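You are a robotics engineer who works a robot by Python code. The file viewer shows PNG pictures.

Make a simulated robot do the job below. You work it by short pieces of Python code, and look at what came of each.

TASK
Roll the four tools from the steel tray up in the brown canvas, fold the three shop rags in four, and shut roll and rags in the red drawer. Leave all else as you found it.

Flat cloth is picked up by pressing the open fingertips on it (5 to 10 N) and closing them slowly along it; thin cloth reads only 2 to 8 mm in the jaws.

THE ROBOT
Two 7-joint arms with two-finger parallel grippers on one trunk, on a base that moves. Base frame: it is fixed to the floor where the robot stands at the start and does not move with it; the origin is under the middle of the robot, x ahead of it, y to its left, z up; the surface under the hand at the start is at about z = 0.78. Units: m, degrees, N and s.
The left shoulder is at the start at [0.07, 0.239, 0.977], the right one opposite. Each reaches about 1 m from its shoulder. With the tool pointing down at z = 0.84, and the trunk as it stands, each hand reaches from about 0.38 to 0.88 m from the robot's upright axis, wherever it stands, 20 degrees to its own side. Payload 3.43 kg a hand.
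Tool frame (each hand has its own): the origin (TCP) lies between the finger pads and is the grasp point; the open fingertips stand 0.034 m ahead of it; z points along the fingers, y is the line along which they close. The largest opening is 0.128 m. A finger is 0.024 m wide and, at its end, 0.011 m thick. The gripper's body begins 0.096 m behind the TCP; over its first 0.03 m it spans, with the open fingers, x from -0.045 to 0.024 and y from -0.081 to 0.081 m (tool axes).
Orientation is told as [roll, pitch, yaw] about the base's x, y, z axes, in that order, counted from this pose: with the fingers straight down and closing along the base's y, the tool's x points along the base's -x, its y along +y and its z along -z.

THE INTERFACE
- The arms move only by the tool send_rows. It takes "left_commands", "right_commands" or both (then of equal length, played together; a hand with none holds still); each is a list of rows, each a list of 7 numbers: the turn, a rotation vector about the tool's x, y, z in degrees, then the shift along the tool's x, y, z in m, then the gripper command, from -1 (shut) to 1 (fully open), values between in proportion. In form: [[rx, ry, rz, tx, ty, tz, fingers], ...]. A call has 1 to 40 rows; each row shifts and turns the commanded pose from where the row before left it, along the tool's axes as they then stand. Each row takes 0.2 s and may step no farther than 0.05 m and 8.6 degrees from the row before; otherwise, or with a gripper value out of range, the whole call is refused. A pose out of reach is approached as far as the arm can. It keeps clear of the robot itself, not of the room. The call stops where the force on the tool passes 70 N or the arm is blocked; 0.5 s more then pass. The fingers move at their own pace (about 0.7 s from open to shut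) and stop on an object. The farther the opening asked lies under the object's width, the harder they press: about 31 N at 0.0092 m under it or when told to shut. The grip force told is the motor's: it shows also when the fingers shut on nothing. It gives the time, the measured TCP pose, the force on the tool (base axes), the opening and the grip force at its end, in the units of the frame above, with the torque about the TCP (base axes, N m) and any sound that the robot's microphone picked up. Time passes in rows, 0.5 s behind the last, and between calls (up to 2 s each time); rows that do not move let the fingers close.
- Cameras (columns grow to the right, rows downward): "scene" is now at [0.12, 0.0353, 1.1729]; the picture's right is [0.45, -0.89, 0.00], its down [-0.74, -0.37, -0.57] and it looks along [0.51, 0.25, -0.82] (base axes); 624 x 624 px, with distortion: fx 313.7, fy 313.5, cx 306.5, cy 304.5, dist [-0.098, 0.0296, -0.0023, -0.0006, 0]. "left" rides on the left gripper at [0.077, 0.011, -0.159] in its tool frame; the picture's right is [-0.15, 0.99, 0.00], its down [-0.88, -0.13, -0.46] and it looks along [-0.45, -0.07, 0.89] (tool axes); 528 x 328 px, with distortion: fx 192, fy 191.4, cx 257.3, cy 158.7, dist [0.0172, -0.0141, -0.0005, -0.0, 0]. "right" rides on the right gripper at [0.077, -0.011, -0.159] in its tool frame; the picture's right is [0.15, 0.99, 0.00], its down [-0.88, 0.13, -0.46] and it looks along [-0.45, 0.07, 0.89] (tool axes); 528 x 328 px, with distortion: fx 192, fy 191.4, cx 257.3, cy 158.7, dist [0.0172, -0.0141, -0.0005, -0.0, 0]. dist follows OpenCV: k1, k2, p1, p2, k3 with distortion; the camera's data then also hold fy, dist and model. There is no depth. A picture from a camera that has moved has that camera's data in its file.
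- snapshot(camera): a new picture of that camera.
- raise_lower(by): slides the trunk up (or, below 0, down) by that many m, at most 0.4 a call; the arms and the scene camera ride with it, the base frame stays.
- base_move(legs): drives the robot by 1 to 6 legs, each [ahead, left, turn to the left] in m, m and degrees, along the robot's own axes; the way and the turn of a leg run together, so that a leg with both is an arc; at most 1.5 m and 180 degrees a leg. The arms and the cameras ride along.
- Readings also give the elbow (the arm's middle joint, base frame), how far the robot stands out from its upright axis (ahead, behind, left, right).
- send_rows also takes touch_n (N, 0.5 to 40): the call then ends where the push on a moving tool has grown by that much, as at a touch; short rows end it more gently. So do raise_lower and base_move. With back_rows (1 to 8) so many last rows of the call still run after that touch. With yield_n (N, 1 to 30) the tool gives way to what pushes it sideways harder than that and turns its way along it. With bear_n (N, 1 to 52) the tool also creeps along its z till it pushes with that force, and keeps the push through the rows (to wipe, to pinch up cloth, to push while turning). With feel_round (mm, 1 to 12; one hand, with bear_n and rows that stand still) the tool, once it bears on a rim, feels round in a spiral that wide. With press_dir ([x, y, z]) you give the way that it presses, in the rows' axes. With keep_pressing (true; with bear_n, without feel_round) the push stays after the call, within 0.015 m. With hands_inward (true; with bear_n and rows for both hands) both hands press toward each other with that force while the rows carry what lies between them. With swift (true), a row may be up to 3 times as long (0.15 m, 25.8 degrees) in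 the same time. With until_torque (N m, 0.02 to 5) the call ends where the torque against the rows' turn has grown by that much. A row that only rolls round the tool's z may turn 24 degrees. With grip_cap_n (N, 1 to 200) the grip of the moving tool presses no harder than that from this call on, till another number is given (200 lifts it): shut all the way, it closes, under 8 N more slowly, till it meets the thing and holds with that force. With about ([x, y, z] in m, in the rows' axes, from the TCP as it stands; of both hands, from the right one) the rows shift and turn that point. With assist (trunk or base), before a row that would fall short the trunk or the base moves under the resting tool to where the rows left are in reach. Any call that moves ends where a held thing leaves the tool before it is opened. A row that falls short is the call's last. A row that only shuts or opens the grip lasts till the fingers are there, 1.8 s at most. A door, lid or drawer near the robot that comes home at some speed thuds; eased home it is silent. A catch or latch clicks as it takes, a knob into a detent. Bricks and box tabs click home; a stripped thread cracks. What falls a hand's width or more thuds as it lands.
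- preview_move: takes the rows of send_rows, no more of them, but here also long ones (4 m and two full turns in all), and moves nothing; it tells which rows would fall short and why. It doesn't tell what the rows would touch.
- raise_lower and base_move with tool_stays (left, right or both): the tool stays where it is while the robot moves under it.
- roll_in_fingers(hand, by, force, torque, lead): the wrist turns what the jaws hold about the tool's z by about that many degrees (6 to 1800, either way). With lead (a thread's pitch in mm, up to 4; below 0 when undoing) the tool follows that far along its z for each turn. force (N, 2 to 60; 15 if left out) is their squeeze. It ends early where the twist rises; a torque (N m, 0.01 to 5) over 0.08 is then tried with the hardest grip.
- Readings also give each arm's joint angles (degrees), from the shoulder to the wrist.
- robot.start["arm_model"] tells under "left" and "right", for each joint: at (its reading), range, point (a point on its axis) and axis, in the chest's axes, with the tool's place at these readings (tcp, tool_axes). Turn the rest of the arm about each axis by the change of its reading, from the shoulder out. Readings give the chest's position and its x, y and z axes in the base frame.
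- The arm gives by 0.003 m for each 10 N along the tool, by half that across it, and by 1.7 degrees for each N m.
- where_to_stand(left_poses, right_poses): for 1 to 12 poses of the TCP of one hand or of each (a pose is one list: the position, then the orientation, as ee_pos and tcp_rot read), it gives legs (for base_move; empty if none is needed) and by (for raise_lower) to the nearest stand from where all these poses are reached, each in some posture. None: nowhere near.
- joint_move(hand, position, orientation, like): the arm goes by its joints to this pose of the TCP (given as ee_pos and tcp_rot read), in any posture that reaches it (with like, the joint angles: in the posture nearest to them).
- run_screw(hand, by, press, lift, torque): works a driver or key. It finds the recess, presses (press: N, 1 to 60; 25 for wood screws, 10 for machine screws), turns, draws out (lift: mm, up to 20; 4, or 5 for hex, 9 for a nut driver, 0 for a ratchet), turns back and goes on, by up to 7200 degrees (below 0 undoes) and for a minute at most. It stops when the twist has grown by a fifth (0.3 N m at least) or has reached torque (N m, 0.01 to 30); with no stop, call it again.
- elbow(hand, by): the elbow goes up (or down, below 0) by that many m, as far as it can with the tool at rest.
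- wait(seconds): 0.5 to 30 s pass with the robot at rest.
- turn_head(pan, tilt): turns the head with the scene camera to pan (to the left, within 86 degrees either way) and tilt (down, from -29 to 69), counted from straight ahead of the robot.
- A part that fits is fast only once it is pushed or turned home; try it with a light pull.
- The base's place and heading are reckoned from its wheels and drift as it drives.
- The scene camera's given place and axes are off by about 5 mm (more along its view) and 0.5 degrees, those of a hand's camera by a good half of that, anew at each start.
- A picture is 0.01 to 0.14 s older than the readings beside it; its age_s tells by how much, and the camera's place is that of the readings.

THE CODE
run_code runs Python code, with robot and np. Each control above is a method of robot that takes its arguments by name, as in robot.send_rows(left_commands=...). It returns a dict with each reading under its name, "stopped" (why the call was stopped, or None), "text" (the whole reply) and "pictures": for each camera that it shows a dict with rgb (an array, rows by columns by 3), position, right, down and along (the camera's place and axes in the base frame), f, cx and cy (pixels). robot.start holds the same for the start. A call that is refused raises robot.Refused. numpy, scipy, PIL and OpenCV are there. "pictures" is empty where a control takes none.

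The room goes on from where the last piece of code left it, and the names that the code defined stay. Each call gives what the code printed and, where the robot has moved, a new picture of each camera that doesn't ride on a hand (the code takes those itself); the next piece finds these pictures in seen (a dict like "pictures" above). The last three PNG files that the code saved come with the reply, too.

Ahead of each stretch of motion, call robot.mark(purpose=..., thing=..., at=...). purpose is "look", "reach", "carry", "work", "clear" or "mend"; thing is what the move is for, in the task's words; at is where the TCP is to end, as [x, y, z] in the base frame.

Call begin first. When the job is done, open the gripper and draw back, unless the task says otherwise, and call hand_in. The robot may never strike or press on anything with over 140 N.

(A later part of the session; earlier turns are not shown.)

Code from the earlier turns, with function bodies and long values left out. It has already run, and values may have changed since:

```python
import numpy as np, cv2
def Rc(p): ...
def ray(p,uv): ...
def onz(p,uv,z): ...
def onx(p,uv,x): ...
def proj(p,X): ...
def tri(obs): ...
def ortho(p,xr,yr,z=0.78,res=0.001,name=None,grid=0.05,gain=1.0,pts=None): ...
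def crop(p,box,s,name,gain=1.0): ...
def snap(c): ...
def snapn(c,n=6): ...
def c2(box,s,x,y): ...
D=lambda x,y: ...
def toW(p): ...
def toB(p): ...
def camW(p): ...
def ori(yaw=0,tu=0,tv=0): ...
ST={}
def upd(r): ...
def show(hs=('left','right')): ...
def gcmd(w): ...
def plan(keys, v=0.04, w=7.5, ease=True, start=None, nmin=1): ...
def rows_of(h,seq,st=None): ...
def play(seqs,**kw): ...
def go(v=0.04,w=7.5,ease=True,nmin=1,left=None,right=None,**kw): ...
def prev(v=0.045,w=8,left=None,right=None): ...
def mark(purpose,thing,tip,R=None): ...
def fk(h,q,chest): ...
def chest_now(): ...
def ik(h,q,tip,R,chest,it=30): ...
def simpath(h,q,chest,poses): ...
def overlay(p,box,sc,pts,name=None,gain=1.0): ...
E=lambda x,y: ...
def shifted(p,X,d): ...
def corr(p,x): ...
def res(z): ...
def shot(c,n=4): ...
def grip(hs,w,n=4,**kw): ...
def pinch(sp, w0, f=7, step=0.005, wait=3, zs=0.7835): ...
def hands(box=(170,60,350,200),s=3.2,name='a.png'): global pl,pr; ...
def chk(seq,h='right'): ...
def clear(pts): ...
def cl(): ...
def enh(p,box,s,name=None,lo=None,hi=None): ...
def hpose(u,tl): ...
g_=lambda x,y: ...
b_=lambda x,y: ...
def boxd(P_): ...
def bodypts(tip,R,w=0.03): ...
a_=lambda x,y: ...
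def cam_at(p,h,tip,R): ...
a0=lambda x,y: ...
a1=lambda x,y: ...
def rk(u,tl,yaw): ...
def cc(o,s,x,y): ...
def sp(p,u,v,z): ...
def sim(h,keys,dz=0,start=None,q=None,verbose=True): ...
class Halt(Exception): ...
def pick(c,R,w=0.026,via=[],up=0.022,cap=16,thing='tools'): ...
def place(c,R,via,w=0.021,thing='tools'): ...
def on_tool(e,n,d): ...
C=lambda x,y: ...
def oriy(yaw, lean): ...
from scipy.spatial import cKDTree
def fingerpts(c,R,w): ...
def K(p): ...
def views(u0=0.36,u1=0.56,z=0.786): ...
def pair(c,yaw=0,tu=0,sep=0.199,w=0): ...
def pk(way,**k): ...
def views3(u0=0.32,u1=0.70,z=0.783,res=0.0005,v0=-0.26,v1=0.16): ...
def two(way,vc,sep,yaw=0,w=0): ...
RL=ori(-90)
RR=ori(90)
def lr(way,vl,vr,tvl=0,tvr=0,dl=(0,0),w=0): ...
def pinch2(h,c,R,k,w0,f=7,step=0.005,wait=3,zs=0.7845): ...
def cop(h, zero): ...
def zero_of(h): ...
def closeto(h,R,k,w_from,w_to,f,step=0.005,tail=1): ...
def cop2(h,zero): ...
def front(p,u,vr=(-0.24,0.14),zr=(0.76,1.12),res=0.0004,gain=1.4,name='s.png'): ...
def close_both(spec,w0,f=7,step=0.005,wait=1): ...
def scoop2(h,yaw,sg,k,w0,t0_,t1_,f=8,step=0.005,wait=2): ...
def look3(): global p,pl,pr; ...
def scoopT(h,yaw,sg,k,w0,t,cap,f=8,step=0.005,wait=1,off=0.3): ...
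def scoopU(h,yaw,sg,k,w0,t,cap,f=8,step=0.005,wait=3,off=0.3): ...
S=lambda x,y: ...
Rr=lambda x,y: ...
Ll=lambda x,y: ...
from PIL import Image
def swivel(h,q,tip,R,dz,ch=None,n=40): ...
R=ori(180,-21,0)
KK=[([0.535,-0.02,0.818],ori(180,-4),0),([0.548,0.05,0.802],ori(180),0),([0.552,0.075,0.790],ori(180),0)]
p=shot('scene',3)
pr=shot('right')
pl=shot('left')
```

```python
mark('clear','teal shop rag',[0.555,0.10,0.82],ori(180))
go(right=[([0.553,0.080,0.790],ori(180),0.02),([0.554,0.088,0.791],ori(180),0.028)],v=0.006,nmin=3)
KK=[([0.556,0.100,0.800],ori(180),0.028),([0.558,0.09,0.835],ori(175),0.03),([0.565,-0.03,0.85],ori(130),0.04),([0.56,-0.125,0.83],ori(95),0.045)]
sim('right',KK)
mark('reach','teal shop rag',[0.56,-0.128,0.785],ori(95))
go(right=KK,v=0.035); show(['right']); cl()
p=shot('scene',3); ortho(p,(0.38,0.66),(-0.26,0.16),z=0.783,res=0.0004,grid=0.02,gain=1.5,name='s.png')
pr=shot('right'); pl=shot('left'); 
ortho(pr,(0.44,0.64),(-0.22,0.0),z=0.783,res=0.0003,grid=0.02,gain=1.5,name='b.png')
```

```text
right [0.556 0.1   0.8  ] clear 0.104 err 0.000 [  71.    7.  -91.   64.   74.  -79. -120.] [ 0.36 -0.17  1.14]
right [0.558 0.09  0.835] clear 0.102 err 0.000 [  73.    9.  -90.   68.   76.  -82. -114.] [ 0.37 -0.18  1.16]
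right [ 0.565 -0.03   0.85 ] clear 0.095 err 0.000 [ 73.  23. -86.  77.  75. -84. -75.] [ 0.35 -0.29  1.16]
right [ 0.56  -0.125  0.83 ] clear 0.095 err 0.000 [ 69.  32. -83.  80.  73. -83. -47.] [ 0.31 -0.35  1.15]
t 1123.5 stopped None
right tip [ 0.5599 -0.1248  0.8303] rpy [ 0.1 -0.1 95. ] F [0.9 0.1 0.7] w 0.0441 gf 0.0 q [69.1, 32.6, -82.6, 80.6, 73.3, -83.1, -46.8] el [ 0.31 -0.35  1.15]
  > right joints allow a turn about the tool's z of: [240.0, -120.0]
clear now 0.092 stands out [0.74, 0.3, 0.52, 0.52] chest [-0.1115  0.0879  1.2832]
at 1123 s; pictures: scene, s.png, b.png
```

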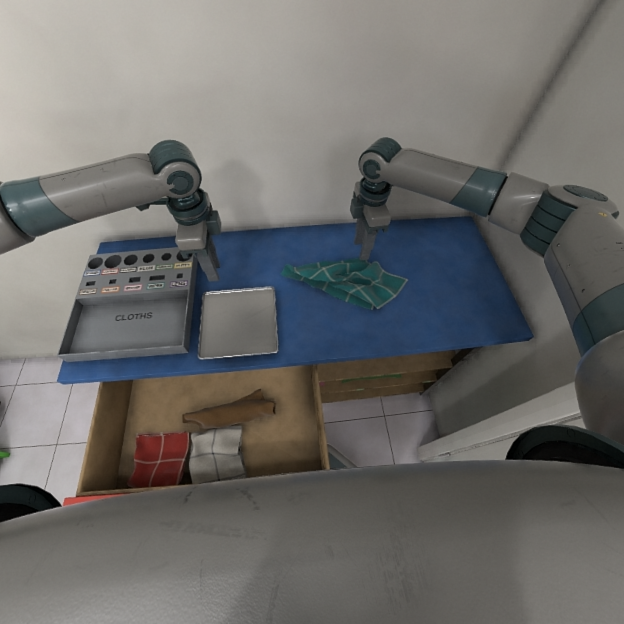

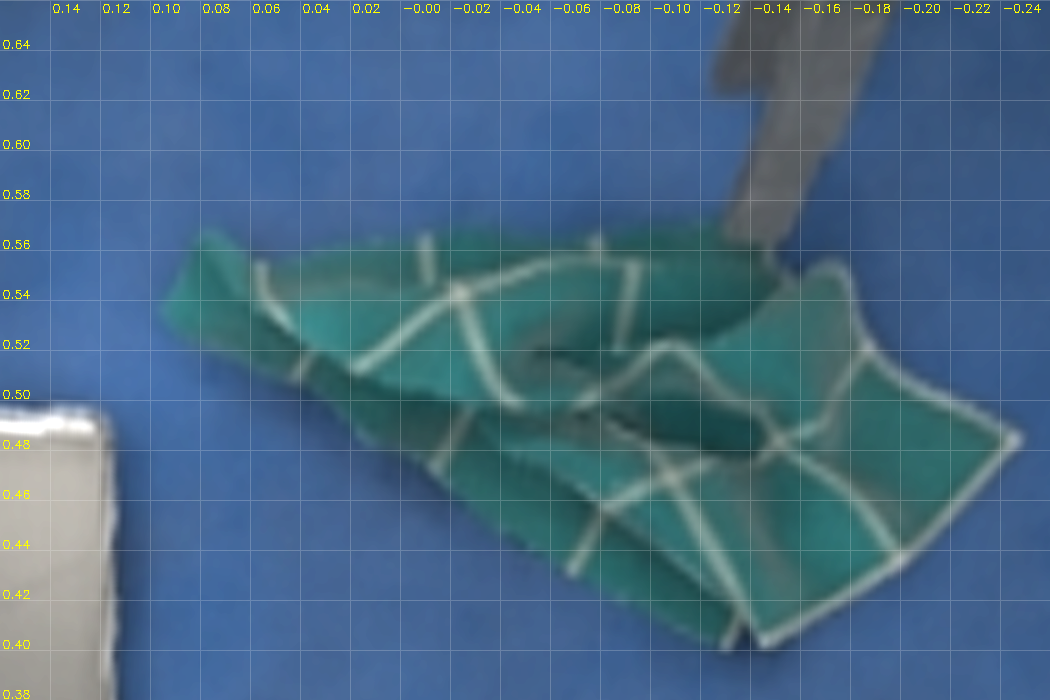

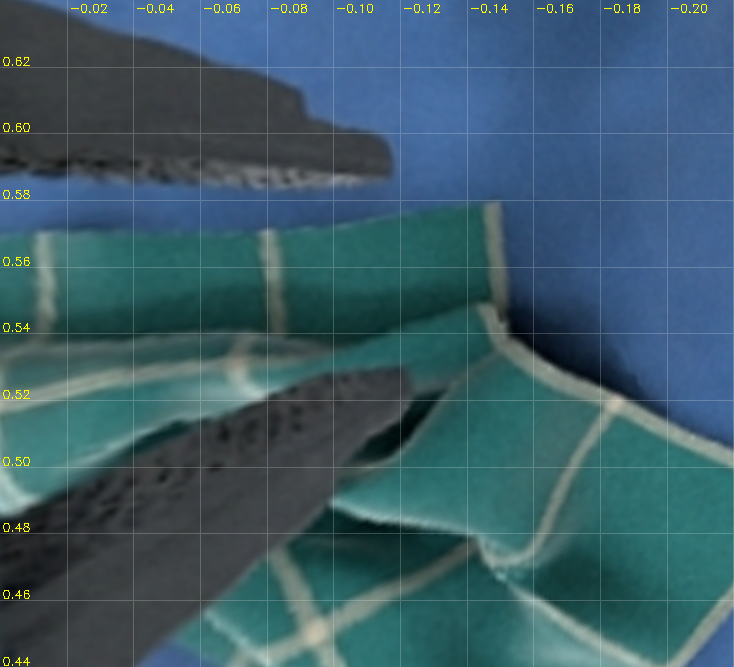

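```python
RRc=ori(96.5,-1.75)
KR=[([0.570,-0.132,0.806],RRc,0.022),([0.571,-0.133,0.789],RRc,0.022),([0.561,-0.134,0.7865],RRc,0.042)]
KL=[([0.50,0.17,0.885],ori(-90),0.035),([0.54,0.095,0.85],ori(-90),0.045),([0.545,0.078,0.825],ori(-90),0.05)]
mark('reach','teal shop rag',[0.561,-0.134,0.784],RRc)
go(left=KL[:2],right=KR[:2],v=0.025)
go(left=KL[2:],right=KR[2:],v=0.008); show(['left','right']); cl()
hands(); p=shot('scene',3)
a=ortho(pl,(0.48,0.62),(0.0,0.14),z=0.783,res=0.00025,grid=0.02,gain=1.5); b=ortho(pr,(0.48,0.62),(-0.20,-0.06),z=0.783,res=0.00025,grid=0.02,gain=1.5)
Image.fromarray(np.hstack([a,b[:a.shape[0]]])).save('b.png')
```

```text
t 1128.4 stopped None
left tip [0.5452 0.0773 0.8252] rpy [  0.3   0.2 -89.9] F [ 0.3  0.2 -0.2] w 0.0502 gf 0.0 q [72.4, 8.2, -89.8, 70.4, 73.6, -82.0, -26.8] el [0.36 0.36 1.15]
right tip [ 0.5611 -0.1344  0.7865] rpy [ 1.7 -0.3 96.6] F [0.7 0.1 0.7] w 0.0429 gf 0.0 q [66.1, 31.1, -83.0, 74.7, 72.7, -80.5, -52.4] el [ 0.31 -0.34  1.13]
  > left joints allow a turn about the tool's z of: [140.0, -230.0]
  > right joints allow a turn about the tool's z of: [280.0, -120.0]
clear now 0.093 stands out [0.75, 0.3, 0.34, 0.51] chest [-0.1112  0.0868  1.2833]
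at 1128 s; pictures: scene, a.png, b.png
```

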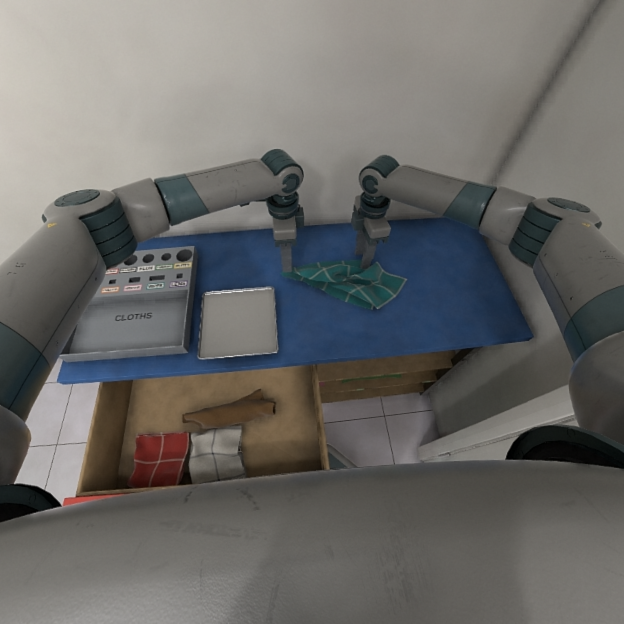

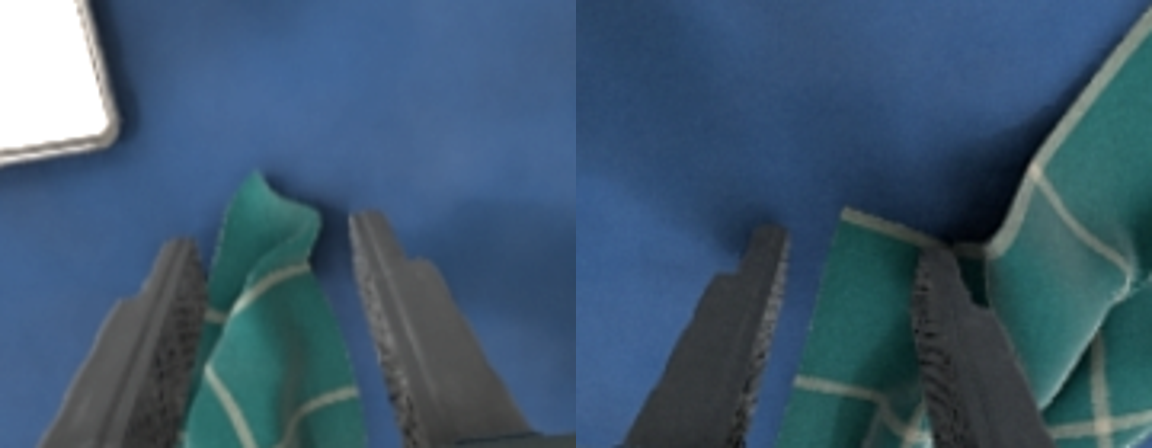

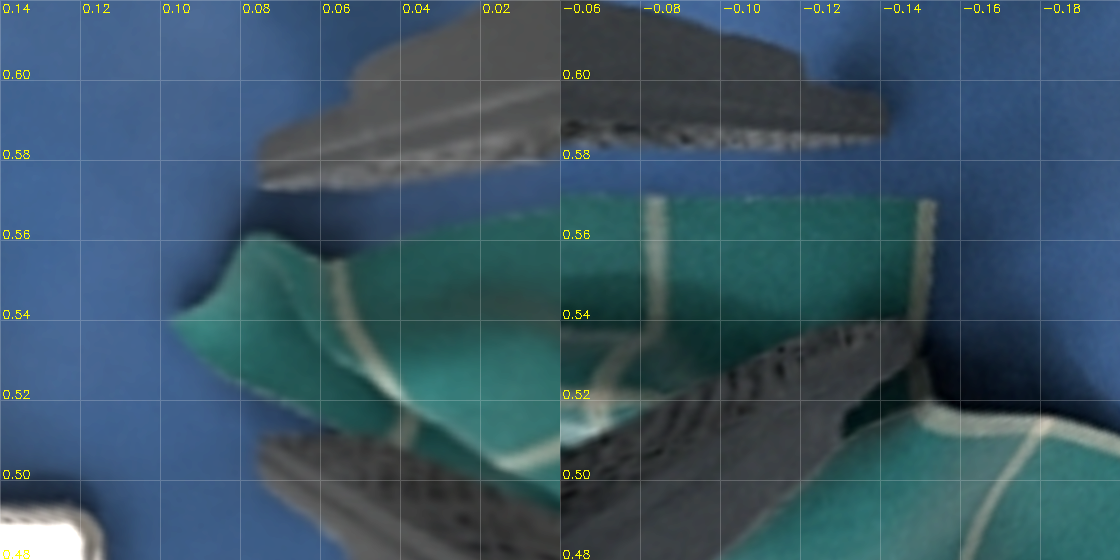

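```python
RRc=ori(91,-1.75); RLc=ori(-90,0)
mark('reach','teal shop rag',[0.541,0.080,0.783],RLc)
go(left=[([0.541,0.080,0.795],RLc,0.052),([0.541,0.080,0.7835],RLc,0.052)],right=[([0.559,-0.135,0.7855],ori(93,-1.75),0.042),([0.558,-0.135,0.7838],RRc,0.042)],v=0.014)
mark('work','teal shop rag',[0.541,0.080,0.782],RLc)
n=10; fr=[1,1]+list(np.linspace(1,0,n+1)[1:])+[0,0]
tl=ST['left']['tip'].copy(); tr=ST['right']['tip'].copy(); y=RRc[:,1].copy(); y[2]=0
play({'left':[(tl,RLc,0.052*a) for a in fr],'right':[(tr+y*(0.042-max(0.042*a,0.006))/2,RRc,0.042*a) for a in fr]},bear_n=7); show(['left','right'])
hands()
```

```text
t 1133.0 stopped None
left tip [0.5397 0.0799 0.7799] rpy [  0.1   0.  -90. ] F [-1.9  0.2  6.4] w 0.0072 gf 23.4 q [68.6, 7.5, -90.5, 67.3, 71.2, -78.7, -28.6] el [0.35 0.35 1.13]
right tip [ 0.5414 -0.1348  0.7815] rpy [ 1.3  0.2 90.5] F [3.5 0.3 7.5] w 0.0 gf 24.3 q [64.5, 32.9, -82.5, 79.4, 70.8, -80.6, -43.3] el [ 0.3  -0.35  1.12]
  > left joints allow a turn about the tool's z of: [140.0, -230.0]
  > right joints allow a turn about the tool's z of: [280.0, -130.0]
at 1133 s; pictures: scene, a.png
```

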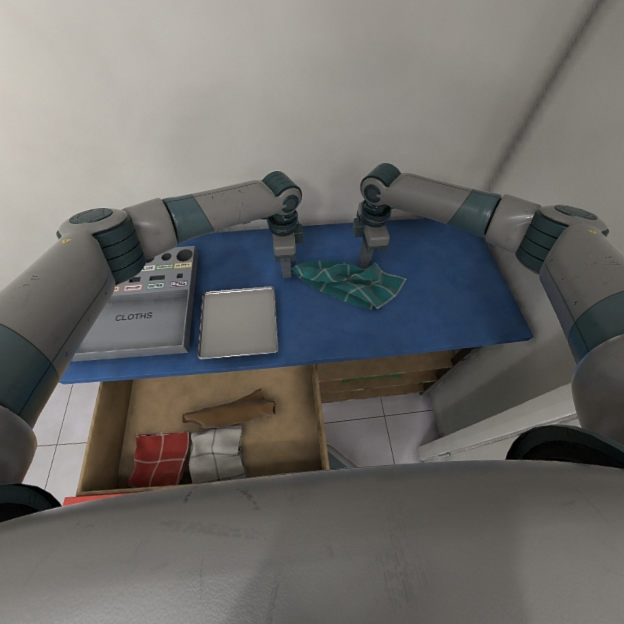

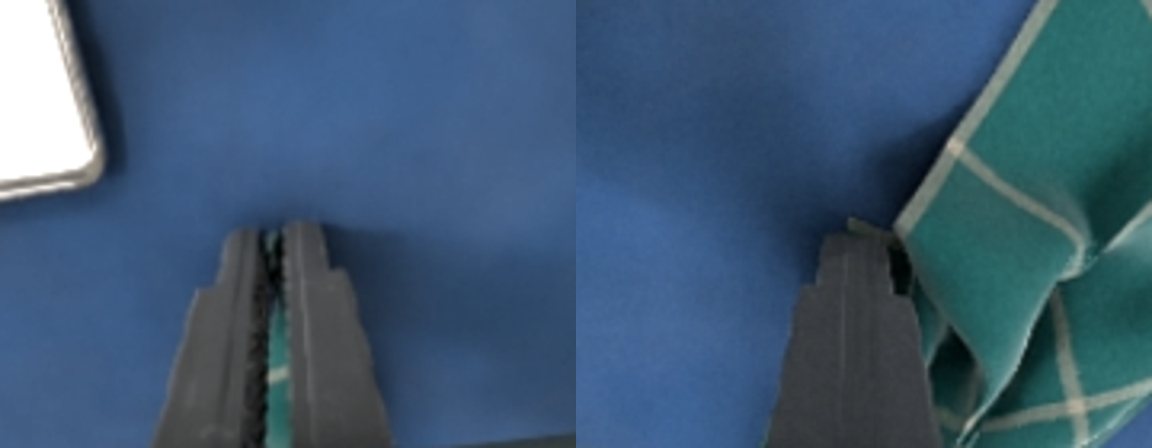

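```python
mark('mend','teal shop rag',[0.548,-0.135,0.805],ori(90))
go(right=[([0.544,-0.135,0.795],ori(90),0.0),([0.548,-0.135,0.812],ori(90),0.045)],left=[([0.54,0.08,0.783],RLc,0),([0.54,0.08,0.785],RLc,0)],v=0.02); show(['left','right'])
pr=shot('right'); p=shot('scene',3)
crop(pr,(170,60,380,220),5,'a.png',1.5)
a=ortho(p,(0.44,0.60),(-0.25,-0.06),z=0.783,res=0.0003,grid=0.02,gain=1.5); b=ortho(pr,(0.44,0.60),(-0.25,-0.06),z=0.783,res=0.0003,grid=0.02,gain=1.5)
Image.fromarray(np.hstack([a,b[:a.shape[0]]])).save('b.png')
```

```text
t 1134.2 stopped None
left tip [0.5406 0.0805 0.7826] rpy [  0.3   0.  -90. ] F [ 0.1  0.3 -0.5] w 0.003 gf 9.3 q [68.9, 7.8, -90.4, 68.1, 71.0, -79.0, -28.2] el [0.35 0.36 1.13]
right tip [ 0.5472 -0.1355  0.809 ] rpy [ 0.3  0.1 90.5] F [ 0.4 -0.1  0.5] w 0.0452 gf 0.1 q [66.3, 34.0, -81.5, 82.1, 71.2, -82.5, -42.2] el [ 0.3  -0.36  1.14]
  > left joints allow a turn about the tool's z of: [140.0, -230.0]
  > right joints allow a turn about the tool's z of: [240.0, -130.0]
at 1134 s; pictures: scene, a.png, b.png
```

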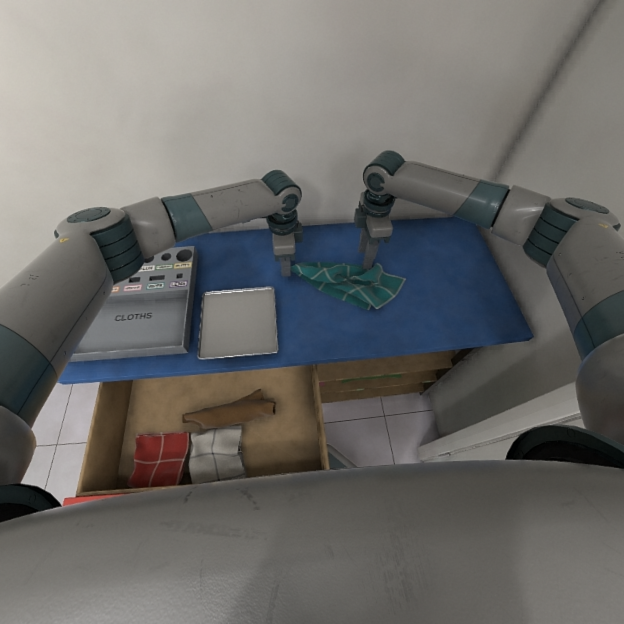

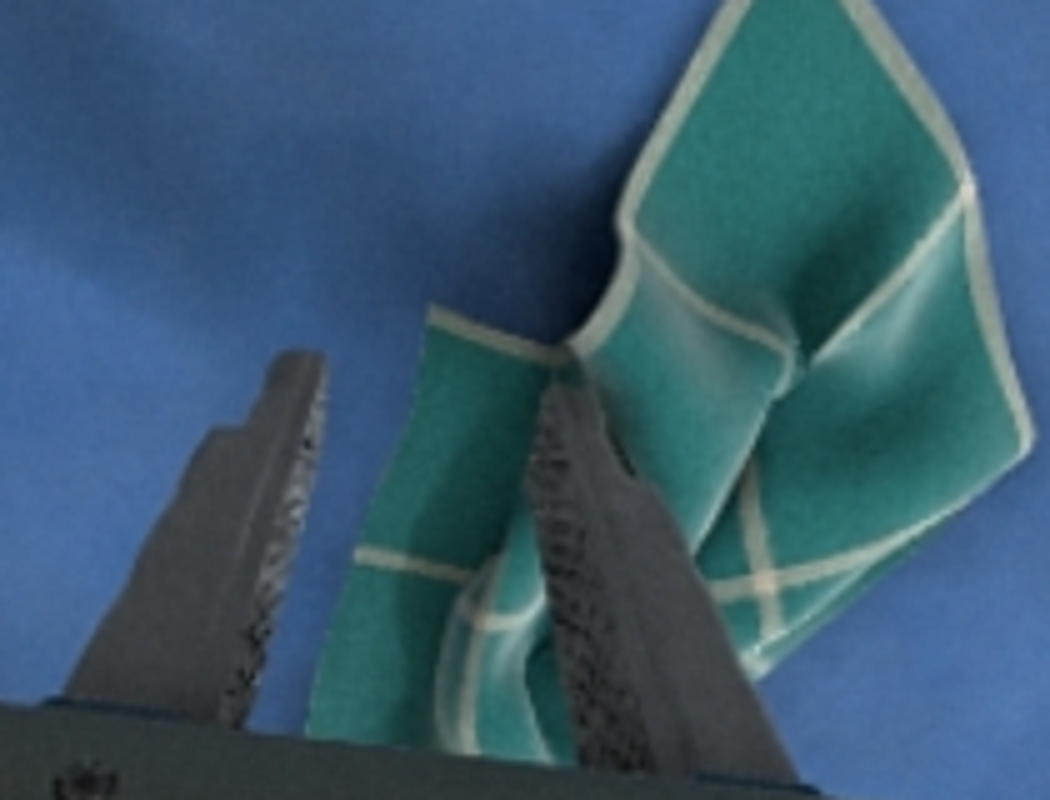

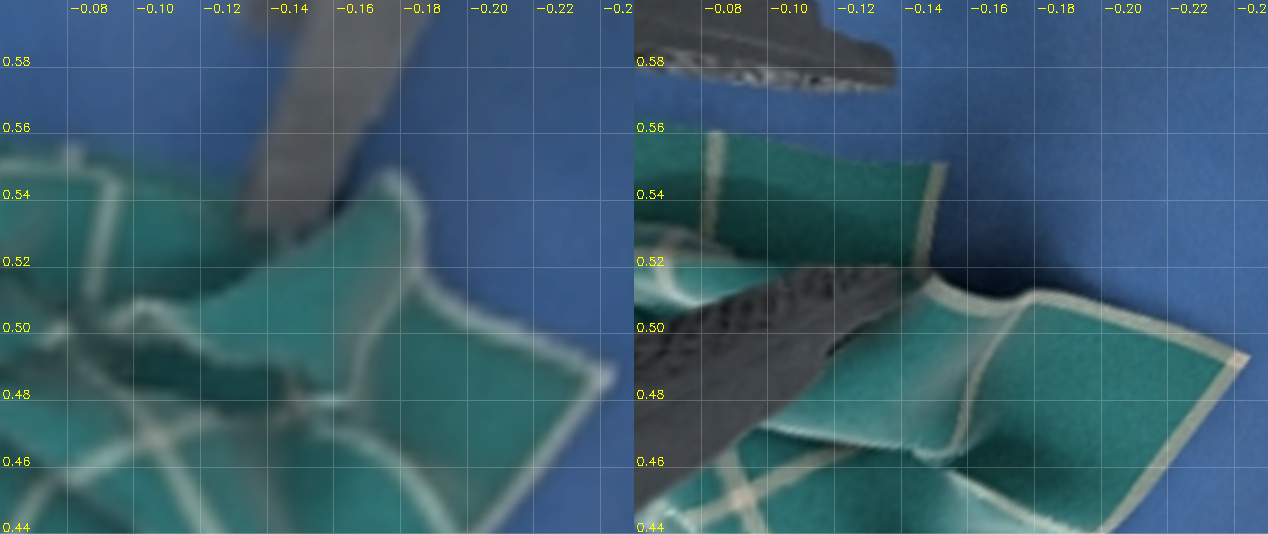

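```python
RRc=ori(88,-1.2)
mark('mend','teal shop rag',[0.531,-0.133,0.783],RRc)
go(right=[([0.526,-0.133,0.806],RRc,0.056),([0.527,-0.133,0.797],RRc,0.056),([0.5305,-0.133,0.788],RRc,0.048)],v=0.01); show(['left','right'])
Z=zero_of('right')
pr=shot('right'); crop(pr,(170,60,380,220),5,'a.png',1.5)
ortho(pr,(0.44,0.60),(-0.25,-0.06),z=0.783,res=0.0003,grid=0.02,gain=1.5,name='b.png')
```

```text
t 1136.5 stopped None
left tip [0.5405 0.0805 0.7827] rpy [  0.3   0.  -90. ] F [ 0.3  0.2 -0.4] w 0.003 gf 9.3 q [68.8, 7.8, -90.4, 68.1, 71.0, -79.0, -28.2] el [0.35 0.36 1.13]
right tip [ 0.53   -0.1325  0.7879] rpy [ 1.3 -0.1 87.8] F [ 0.2 -0.1  0.7] w 0.0483 gf 0.1 q [64.0, 34.2, -81.5, 83.2, 70.3, -81.7, -38.6] el [ 0.29 -0.36  1.12]
  > right joints allow a turn about the tool's z of: [240.0, -130.0]
at 1137 s; pictures: scene, a.png, b.png
```

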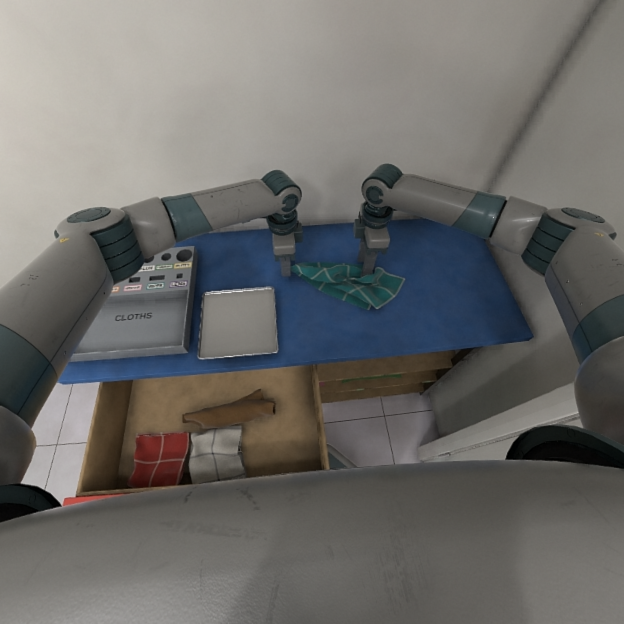

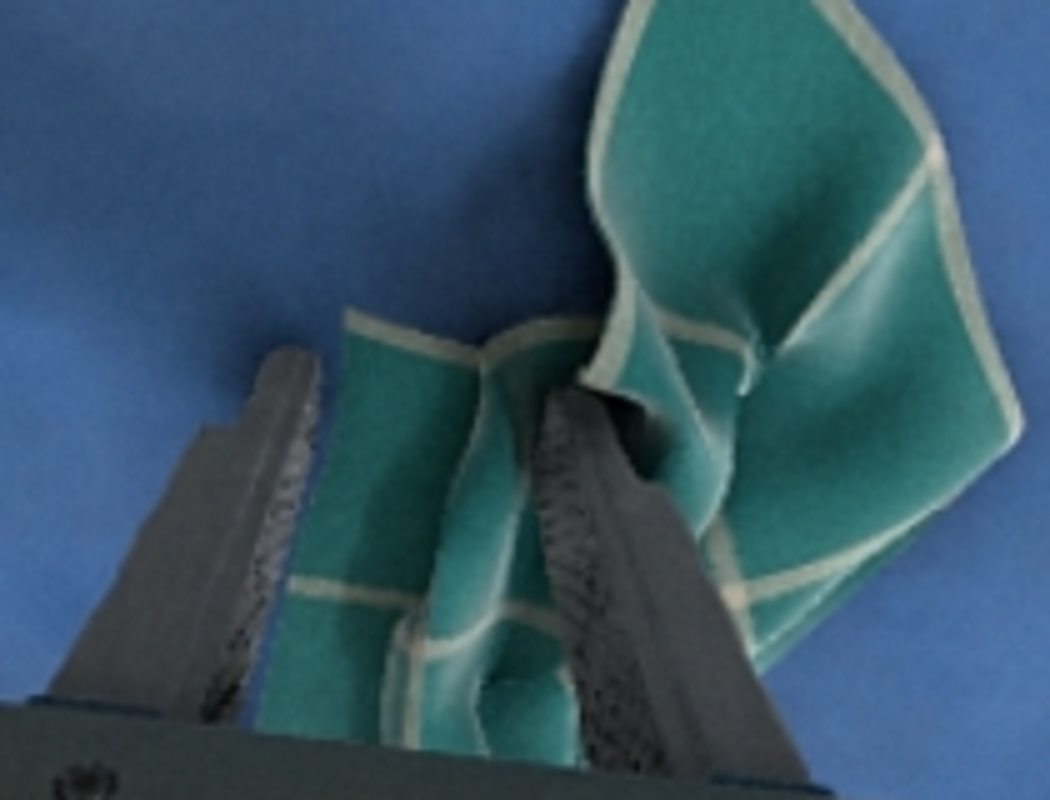

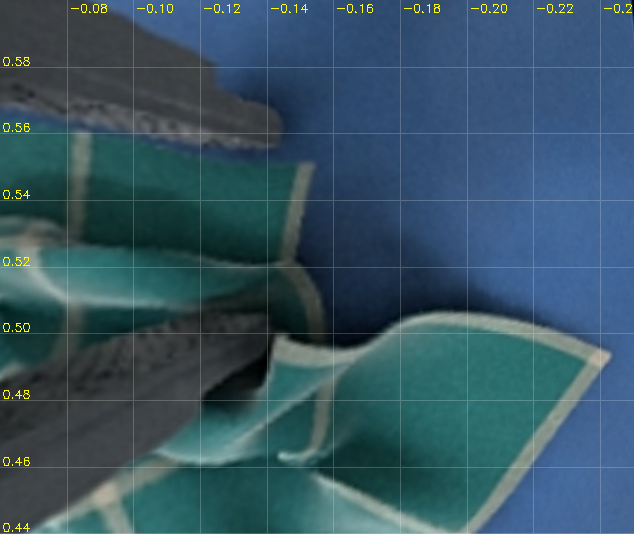

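```python
RRc=ori(88,-2.5)
mark('mend','teal shop rag',[0.522,-0.131,0.786],RRc)
go(right=[([0.532,-0.131,0.816],RRc,0.046),([0.547,-0.131,0.818],RRc,0.02),([0.546,-0.131,0.802],RRc,0.02)],v=0.016)
go(right=[([0.533,-0.131,0.798],RRc,0.04),([0.523,-0.131,0.7905],RRc,0.05)],v=0.007); show(['right'])
pr=shot('right'); crop(pr,(170,60,380,220),5,'a.png',1.5)
ortho(pr,(0.44,0.60),(-0.25,-0.06),z=0.783,res=0.0003,grid=0.02,gain=1.5,name='b.png')
```

```text
t 1140.0 stopped None
right tip [ 0.5231 -0.1308  0.7903] rpy [ 2.5  0.  87.9] F [ 0.9 -0.3  1.8] w 0.049 gf 0.1 q [64.4, 34.2, -82.0, 83.6, 71.6, -82.5, -38.4] el [ 0.29 -0.36  1.13]
  > right joints allow a turn about the tool's z of: [240.0, -130.0]
at 1140 s; pictures: scene, a.png, b.png
```

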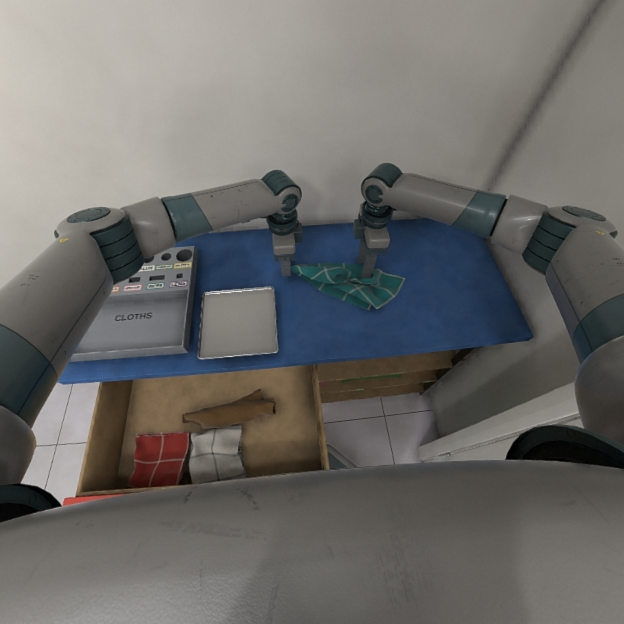

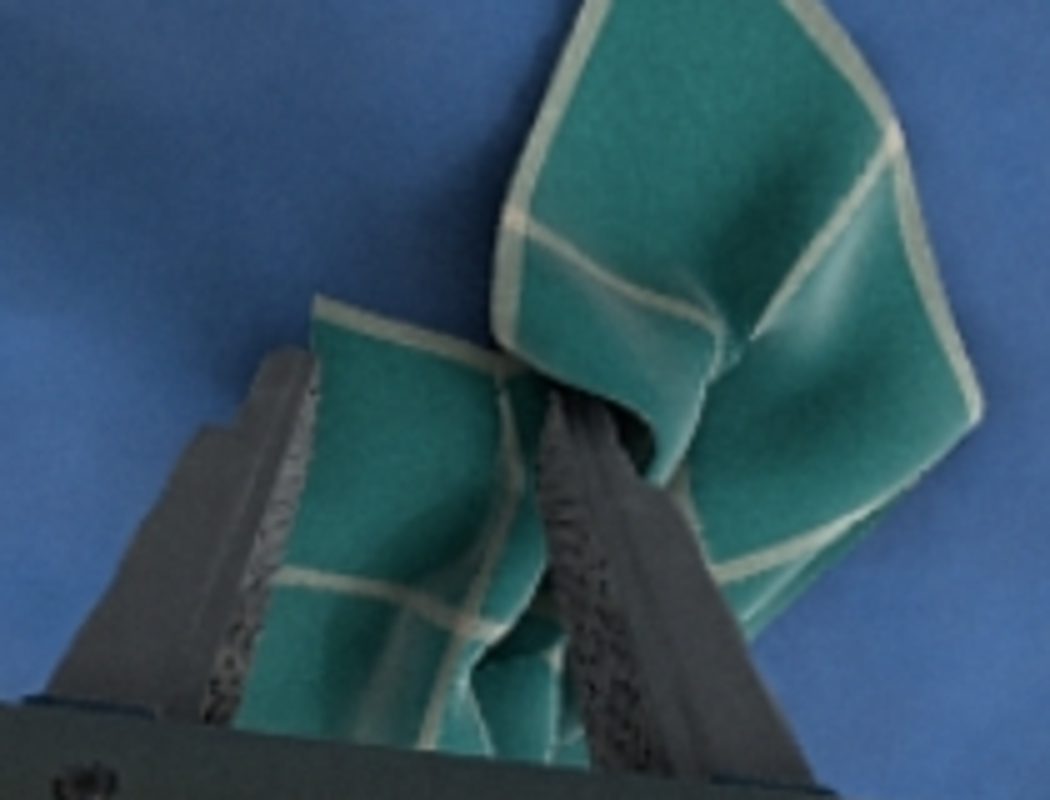

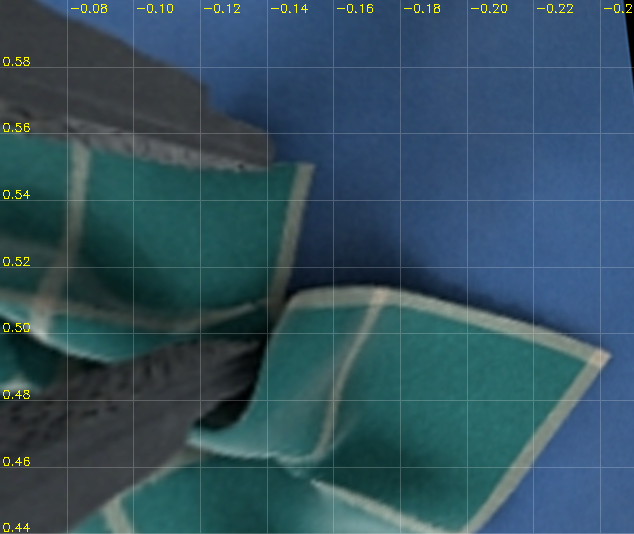

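```python
RRc=ori(88,-2.5)
mark('mend','teal shop rag',[0.533,-0.131,0.783],RRc)
go(right=[([0.524,-0.131,0.815],RRc,0.049),([0.541,-0.131,0.817],RRc,0.046),([0.540,-0.131,0.802],RRc,0.046),([0.5345,-0.131,0.790],RRc,0.046)],v=0.012)
Z=zero_of('right')
T=np.array([0.533,-0.131,0.7845])
go(right=[(T,RRc,0.046)],v=0.004)
play({'right':[(T,RRc,0.046)]*4},bear_n=7); show(['right']); print(cop2('right',Z))
pr=shot('right'); crop(pr,(170,60,380,220),5,'a.png',1.5)
ortho(pr,(0.44,0.60),(-0.25,-0.06),z=0.783,res=0.0003,grid=0.02,gain=1.5,name='b.png')
```

```text
t 1144.1 stopped None
right tip [ 0.5335 -0.1306  0.7834] rpy [ 2.6  0.1 88. ] F [ 1.1 -1.1  7.6] w 0.046 gf 0.1 q [64.0, 32.8, -81.4, 80.2, 71.1, -82.3, -40.5] el [ 0.3  -0.35  1.12]
  > right joints allow a turn about the tool's z of: [250.0, -130.0]
(0.0257, array([ 0.4, -0.7,  6.4]))
at 1144 s; pictures: scene, a.png, b.png
```

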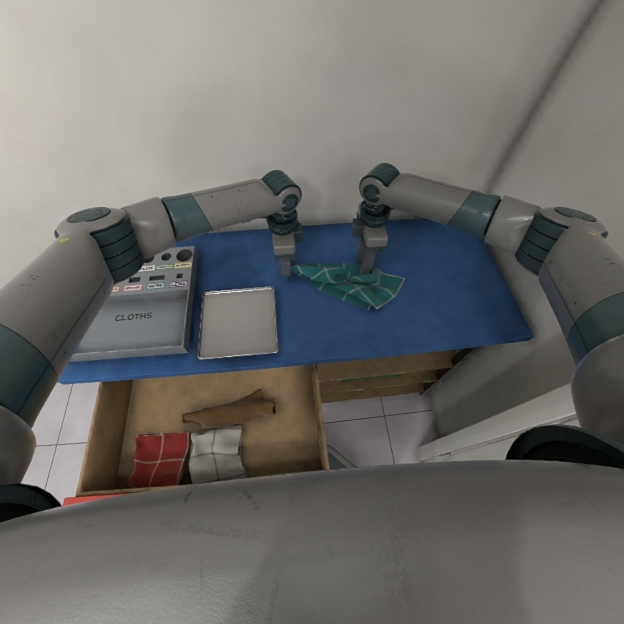

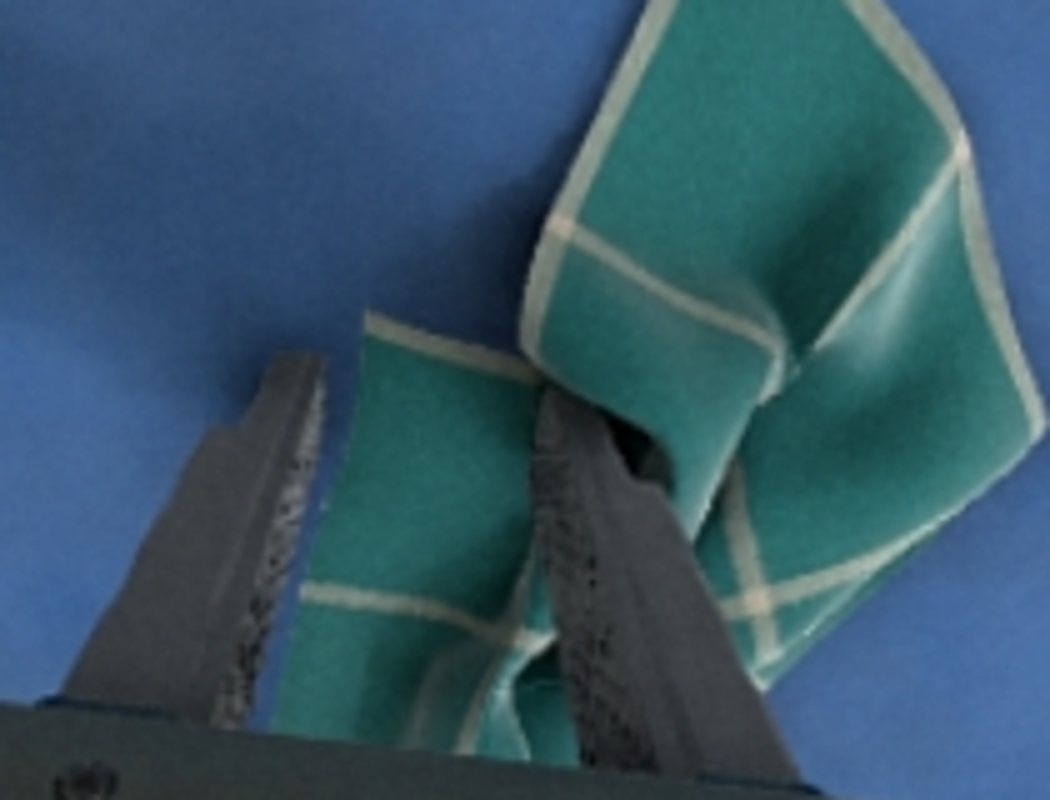

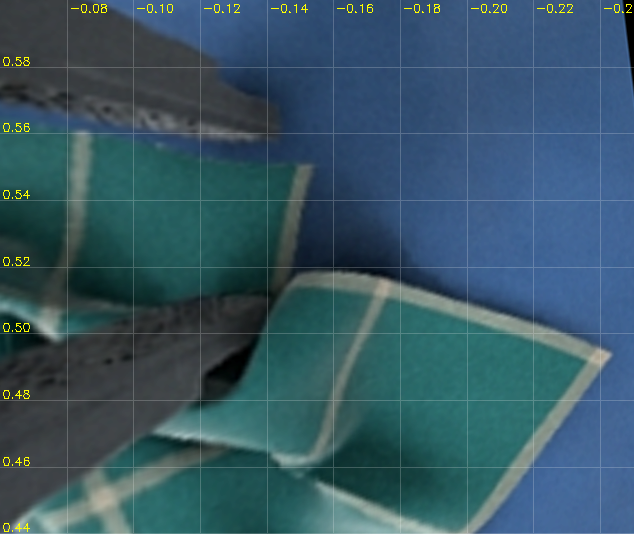

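```python
mark('work','teal shop rag',[0.514,-0.131,0.783],ori(88,-5))
tip0=ST['right']['tip'].copy(); y=ori(88)[:,1]
seq=[(tip0+np.array([0,0,-0.0008]),ori(88,-4.0),0.046),(tip0+np.array([0,0,-0.0012]),ori(88,-4.9),0.046),(tip0+np.array([0,0,-0.0012]),ori(88,-4.9),0.046)]
for w_ in (0.042,0.038,0.034,0.030,0.026,0.026):
    seq.append((tip0+np.array([0,0,-0.0012])+y*(0.046-w_)/2,ori(88,-5.2),w_))
play({'right':seq},bear_n=8); show(['right']); print(cop2('right',Z))
pr=shot('right'); crop(pr,(190,70,340,190),6,'a.png',1.5)
```

```text
t 1146.1 stopped None
right tip [ 0.5252 -0.1306  0.7827] rpy [ 5.1  0.1 88. ] F [ 3.6 -0.5  7.9] w 0.0258 gf 0.0 q [63.9, 32.5, -81.2, 79.4, 73.0, -83.9, -41.2] el [ 0.3  -0.35  1.12]
  > right joints allow a turn about the tool's z of: [240.0, -130.0]
(0.0262, array([ 3. , -0.2,  6.7]))
at 1146 s; pictures: scene, a.png
```

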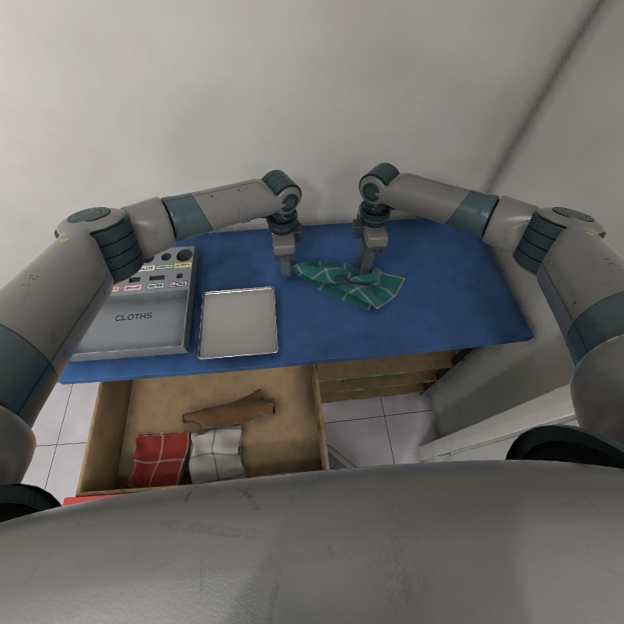

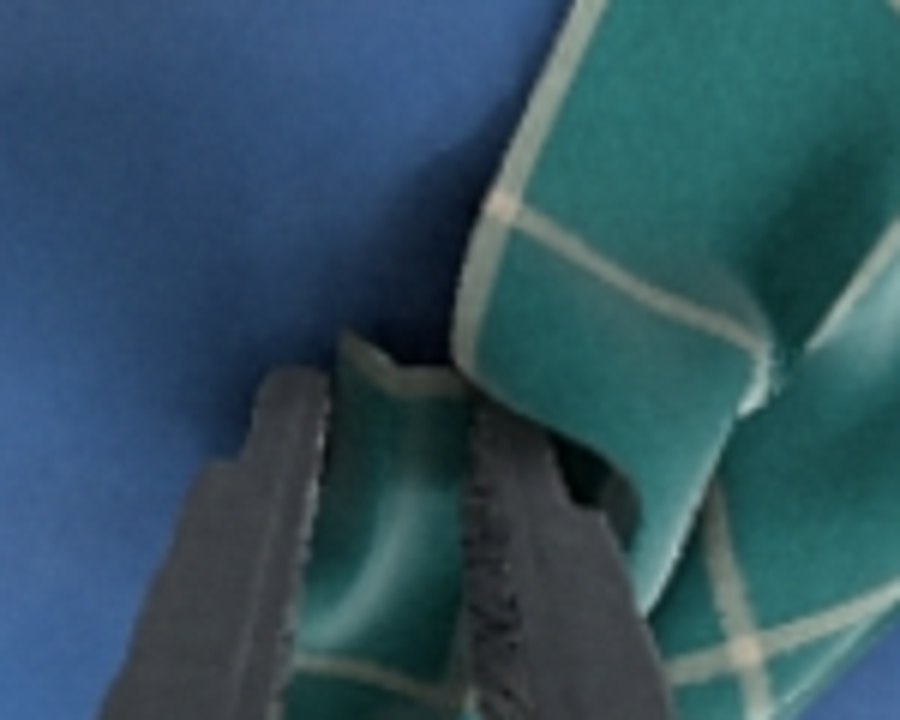

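```python
closeto('right',ori(88,-5.2),1,0.026,0.0,8,step=0.005,tail=2); show(['left'])
hands()
```

```text
t 1152.7 stopped None
right tip [ 0.5156 -0.1301  0.7836] rpy [ 4.8  0.2 88. ] F [ 3.1 -1.   7.6] w 0.003 gf 5.3 q [63.5, 33.4, -81.2, 82.0, 72.4, -84.1, -39.5] el [ 0.29 -0.36  1.12]
  > right joints allow a turn about the tool's z of: [220.0, -130.0]
t 1152.7 stopped None
left tip [0.5404 0.0805 0.7828] rpy [  0.3   0.  -90. ] F [ 0.2  0.2 -0.4] w 0.003 gf 9.1 q [68.9, 7.8, -90.4, 68.0, 71.1, -79.0, -28.2] el [0.35 0.36 1.13]
  > right joints allow a turn about the tool's z of: [220.0, -130.0]
at 1153 s; pictures: scene, a.png
```

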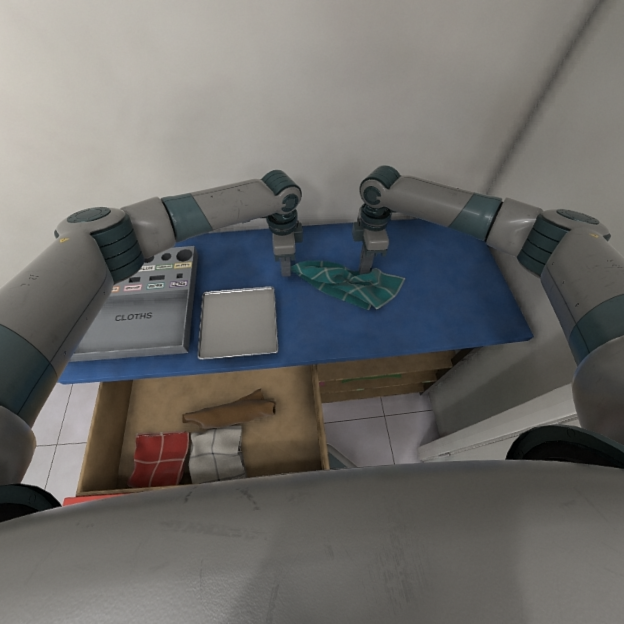

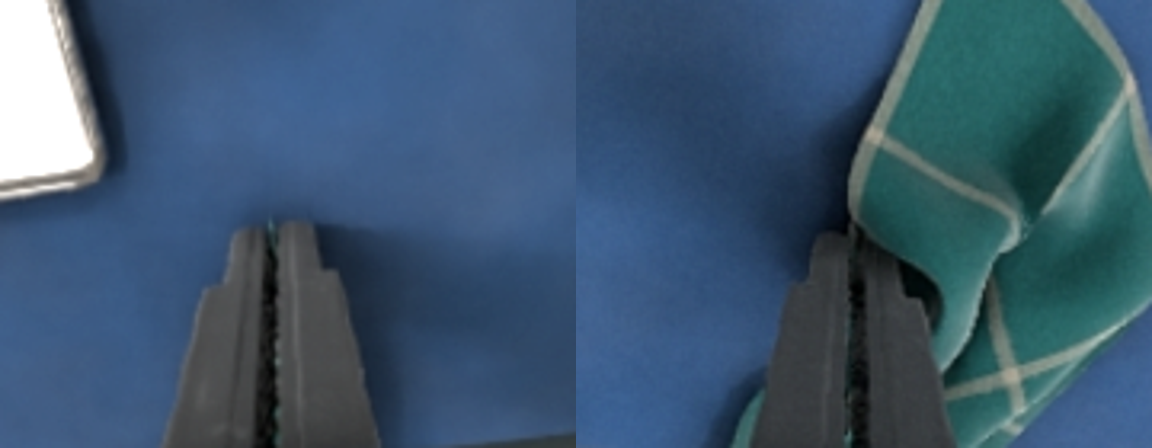

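```python
mark('work','teal shop rag',[0.605,0.064,1.06],RL)
KL=[([0.543,0.079,0.82],RL,0),([0.57,0.070,0.93],RL,0),([0.605,0.064,1.06],RL,0)]
KR=[([0.528,-0.132,0.82],ori(89,-3),0),([0.568,-0.144,0.93],RR,0),([0.605,-0.153,1.06],RR,0)]
sim('right',KR)
go(left=KL,right=KR,v=0.03); show(['left','right']); cl()
p=shot('scene',3); front(p,0.605)
hands()
```

```text
right [ 0.528 -0.132  0.82 ] clear 0.081 err 0.000 [ 66.  34. -80.  84.  73. -86. -40.] [ 0.3  -0.36  1.14]
right [ 0.568 -0.144  0.93 ] clear 0.081 err 0.000 [ 75.  35. -77.  84.  77. -93. -43.] [ 0.32 -0.37  1.19]
right [ 0.605 -0.153  1.06 ] clear 0.055 err 0.000 [  86.   32.  -74.   75.   83. -102.  -48.] [ 0.34 -0.35  1.26]
t 1155.8 stopped None
left tip [0.6066 0.0644 1.0594] rpy [ -0.2   0.1 -90. ] F [-0.1  0.4 -0.5] w 0.003 gf 9.6 q [89.8, 2.6, -79.9, 57.9, 84.4, -98.4, -35.5] el [0.38 0.32 1.29]
right tip [ 0.6043 -0.1535  1.056 ] rpy [ 0.4 -0.1 89.9] F [0.3 0.  0.9] w 0.003 gf 4.2 q [85.4, 32.2, -73.7, 75.6, 82.7, -102.5, -47.5] el [ 0.33 -0.35  1.26]
  > left joints allow a turn about the tool's z of: [130.0, -210.0]
  > right joints allow a turn about the tool's z of: [220.0, -120.0]
clear now 0.057 stands out [0.79, 0.3, 0.31, 0.53] chest [-0.1106  0.0866  1.2829]
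at 1157 s; pictures: scene, s.png, a.png
```

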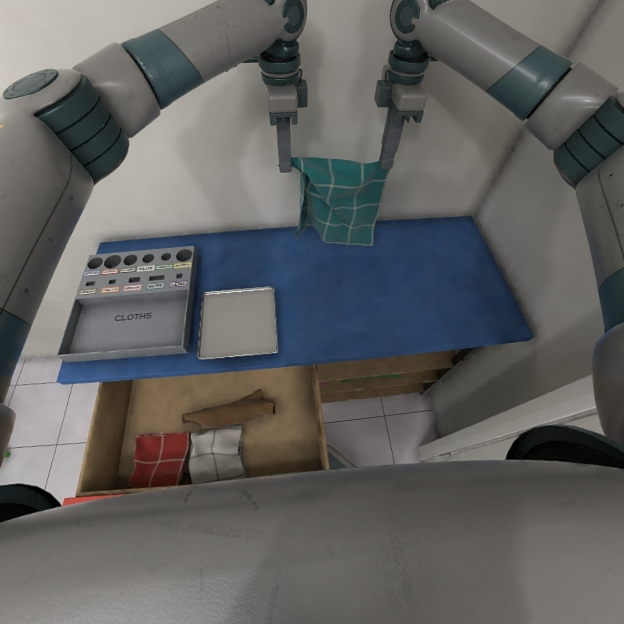

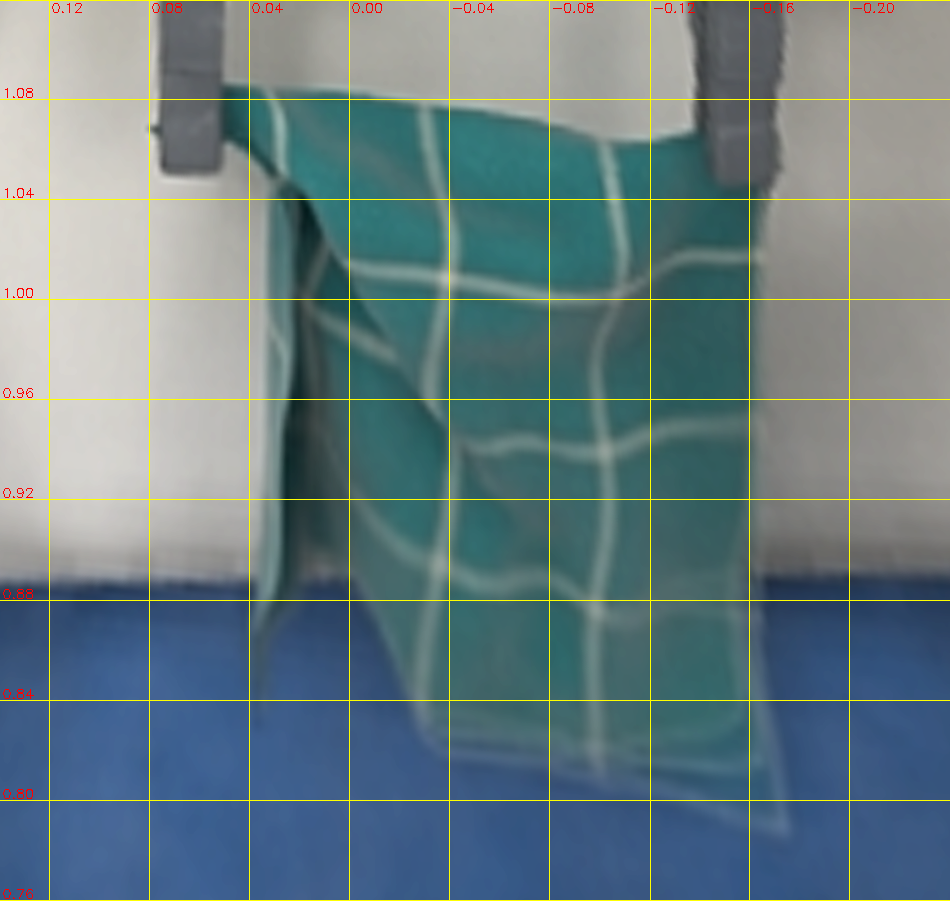

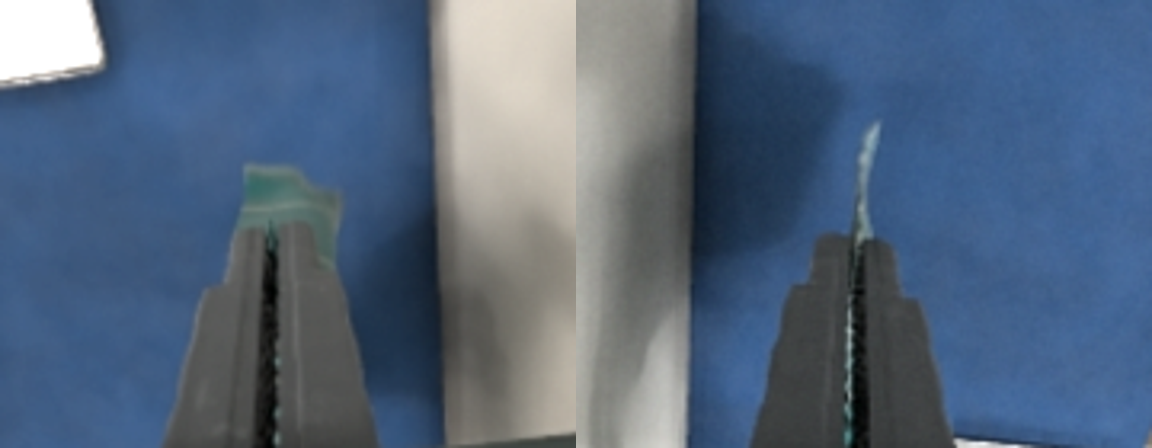

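```python
p=shot('scene',3); crop(p,(260,130,410,270),7,'s.png',1.6)
pl=shot('left'); pr=shot('right')
Image.fromarray(np.hstack([overlay(pl,(200,70,320,170),5,None,gain=1.7),overlay(pr,(200,70,320,170),5,None,gain=1.6)])).save('a.png')
```

```text
at 1159 s; pictures: s.png, a.png
```

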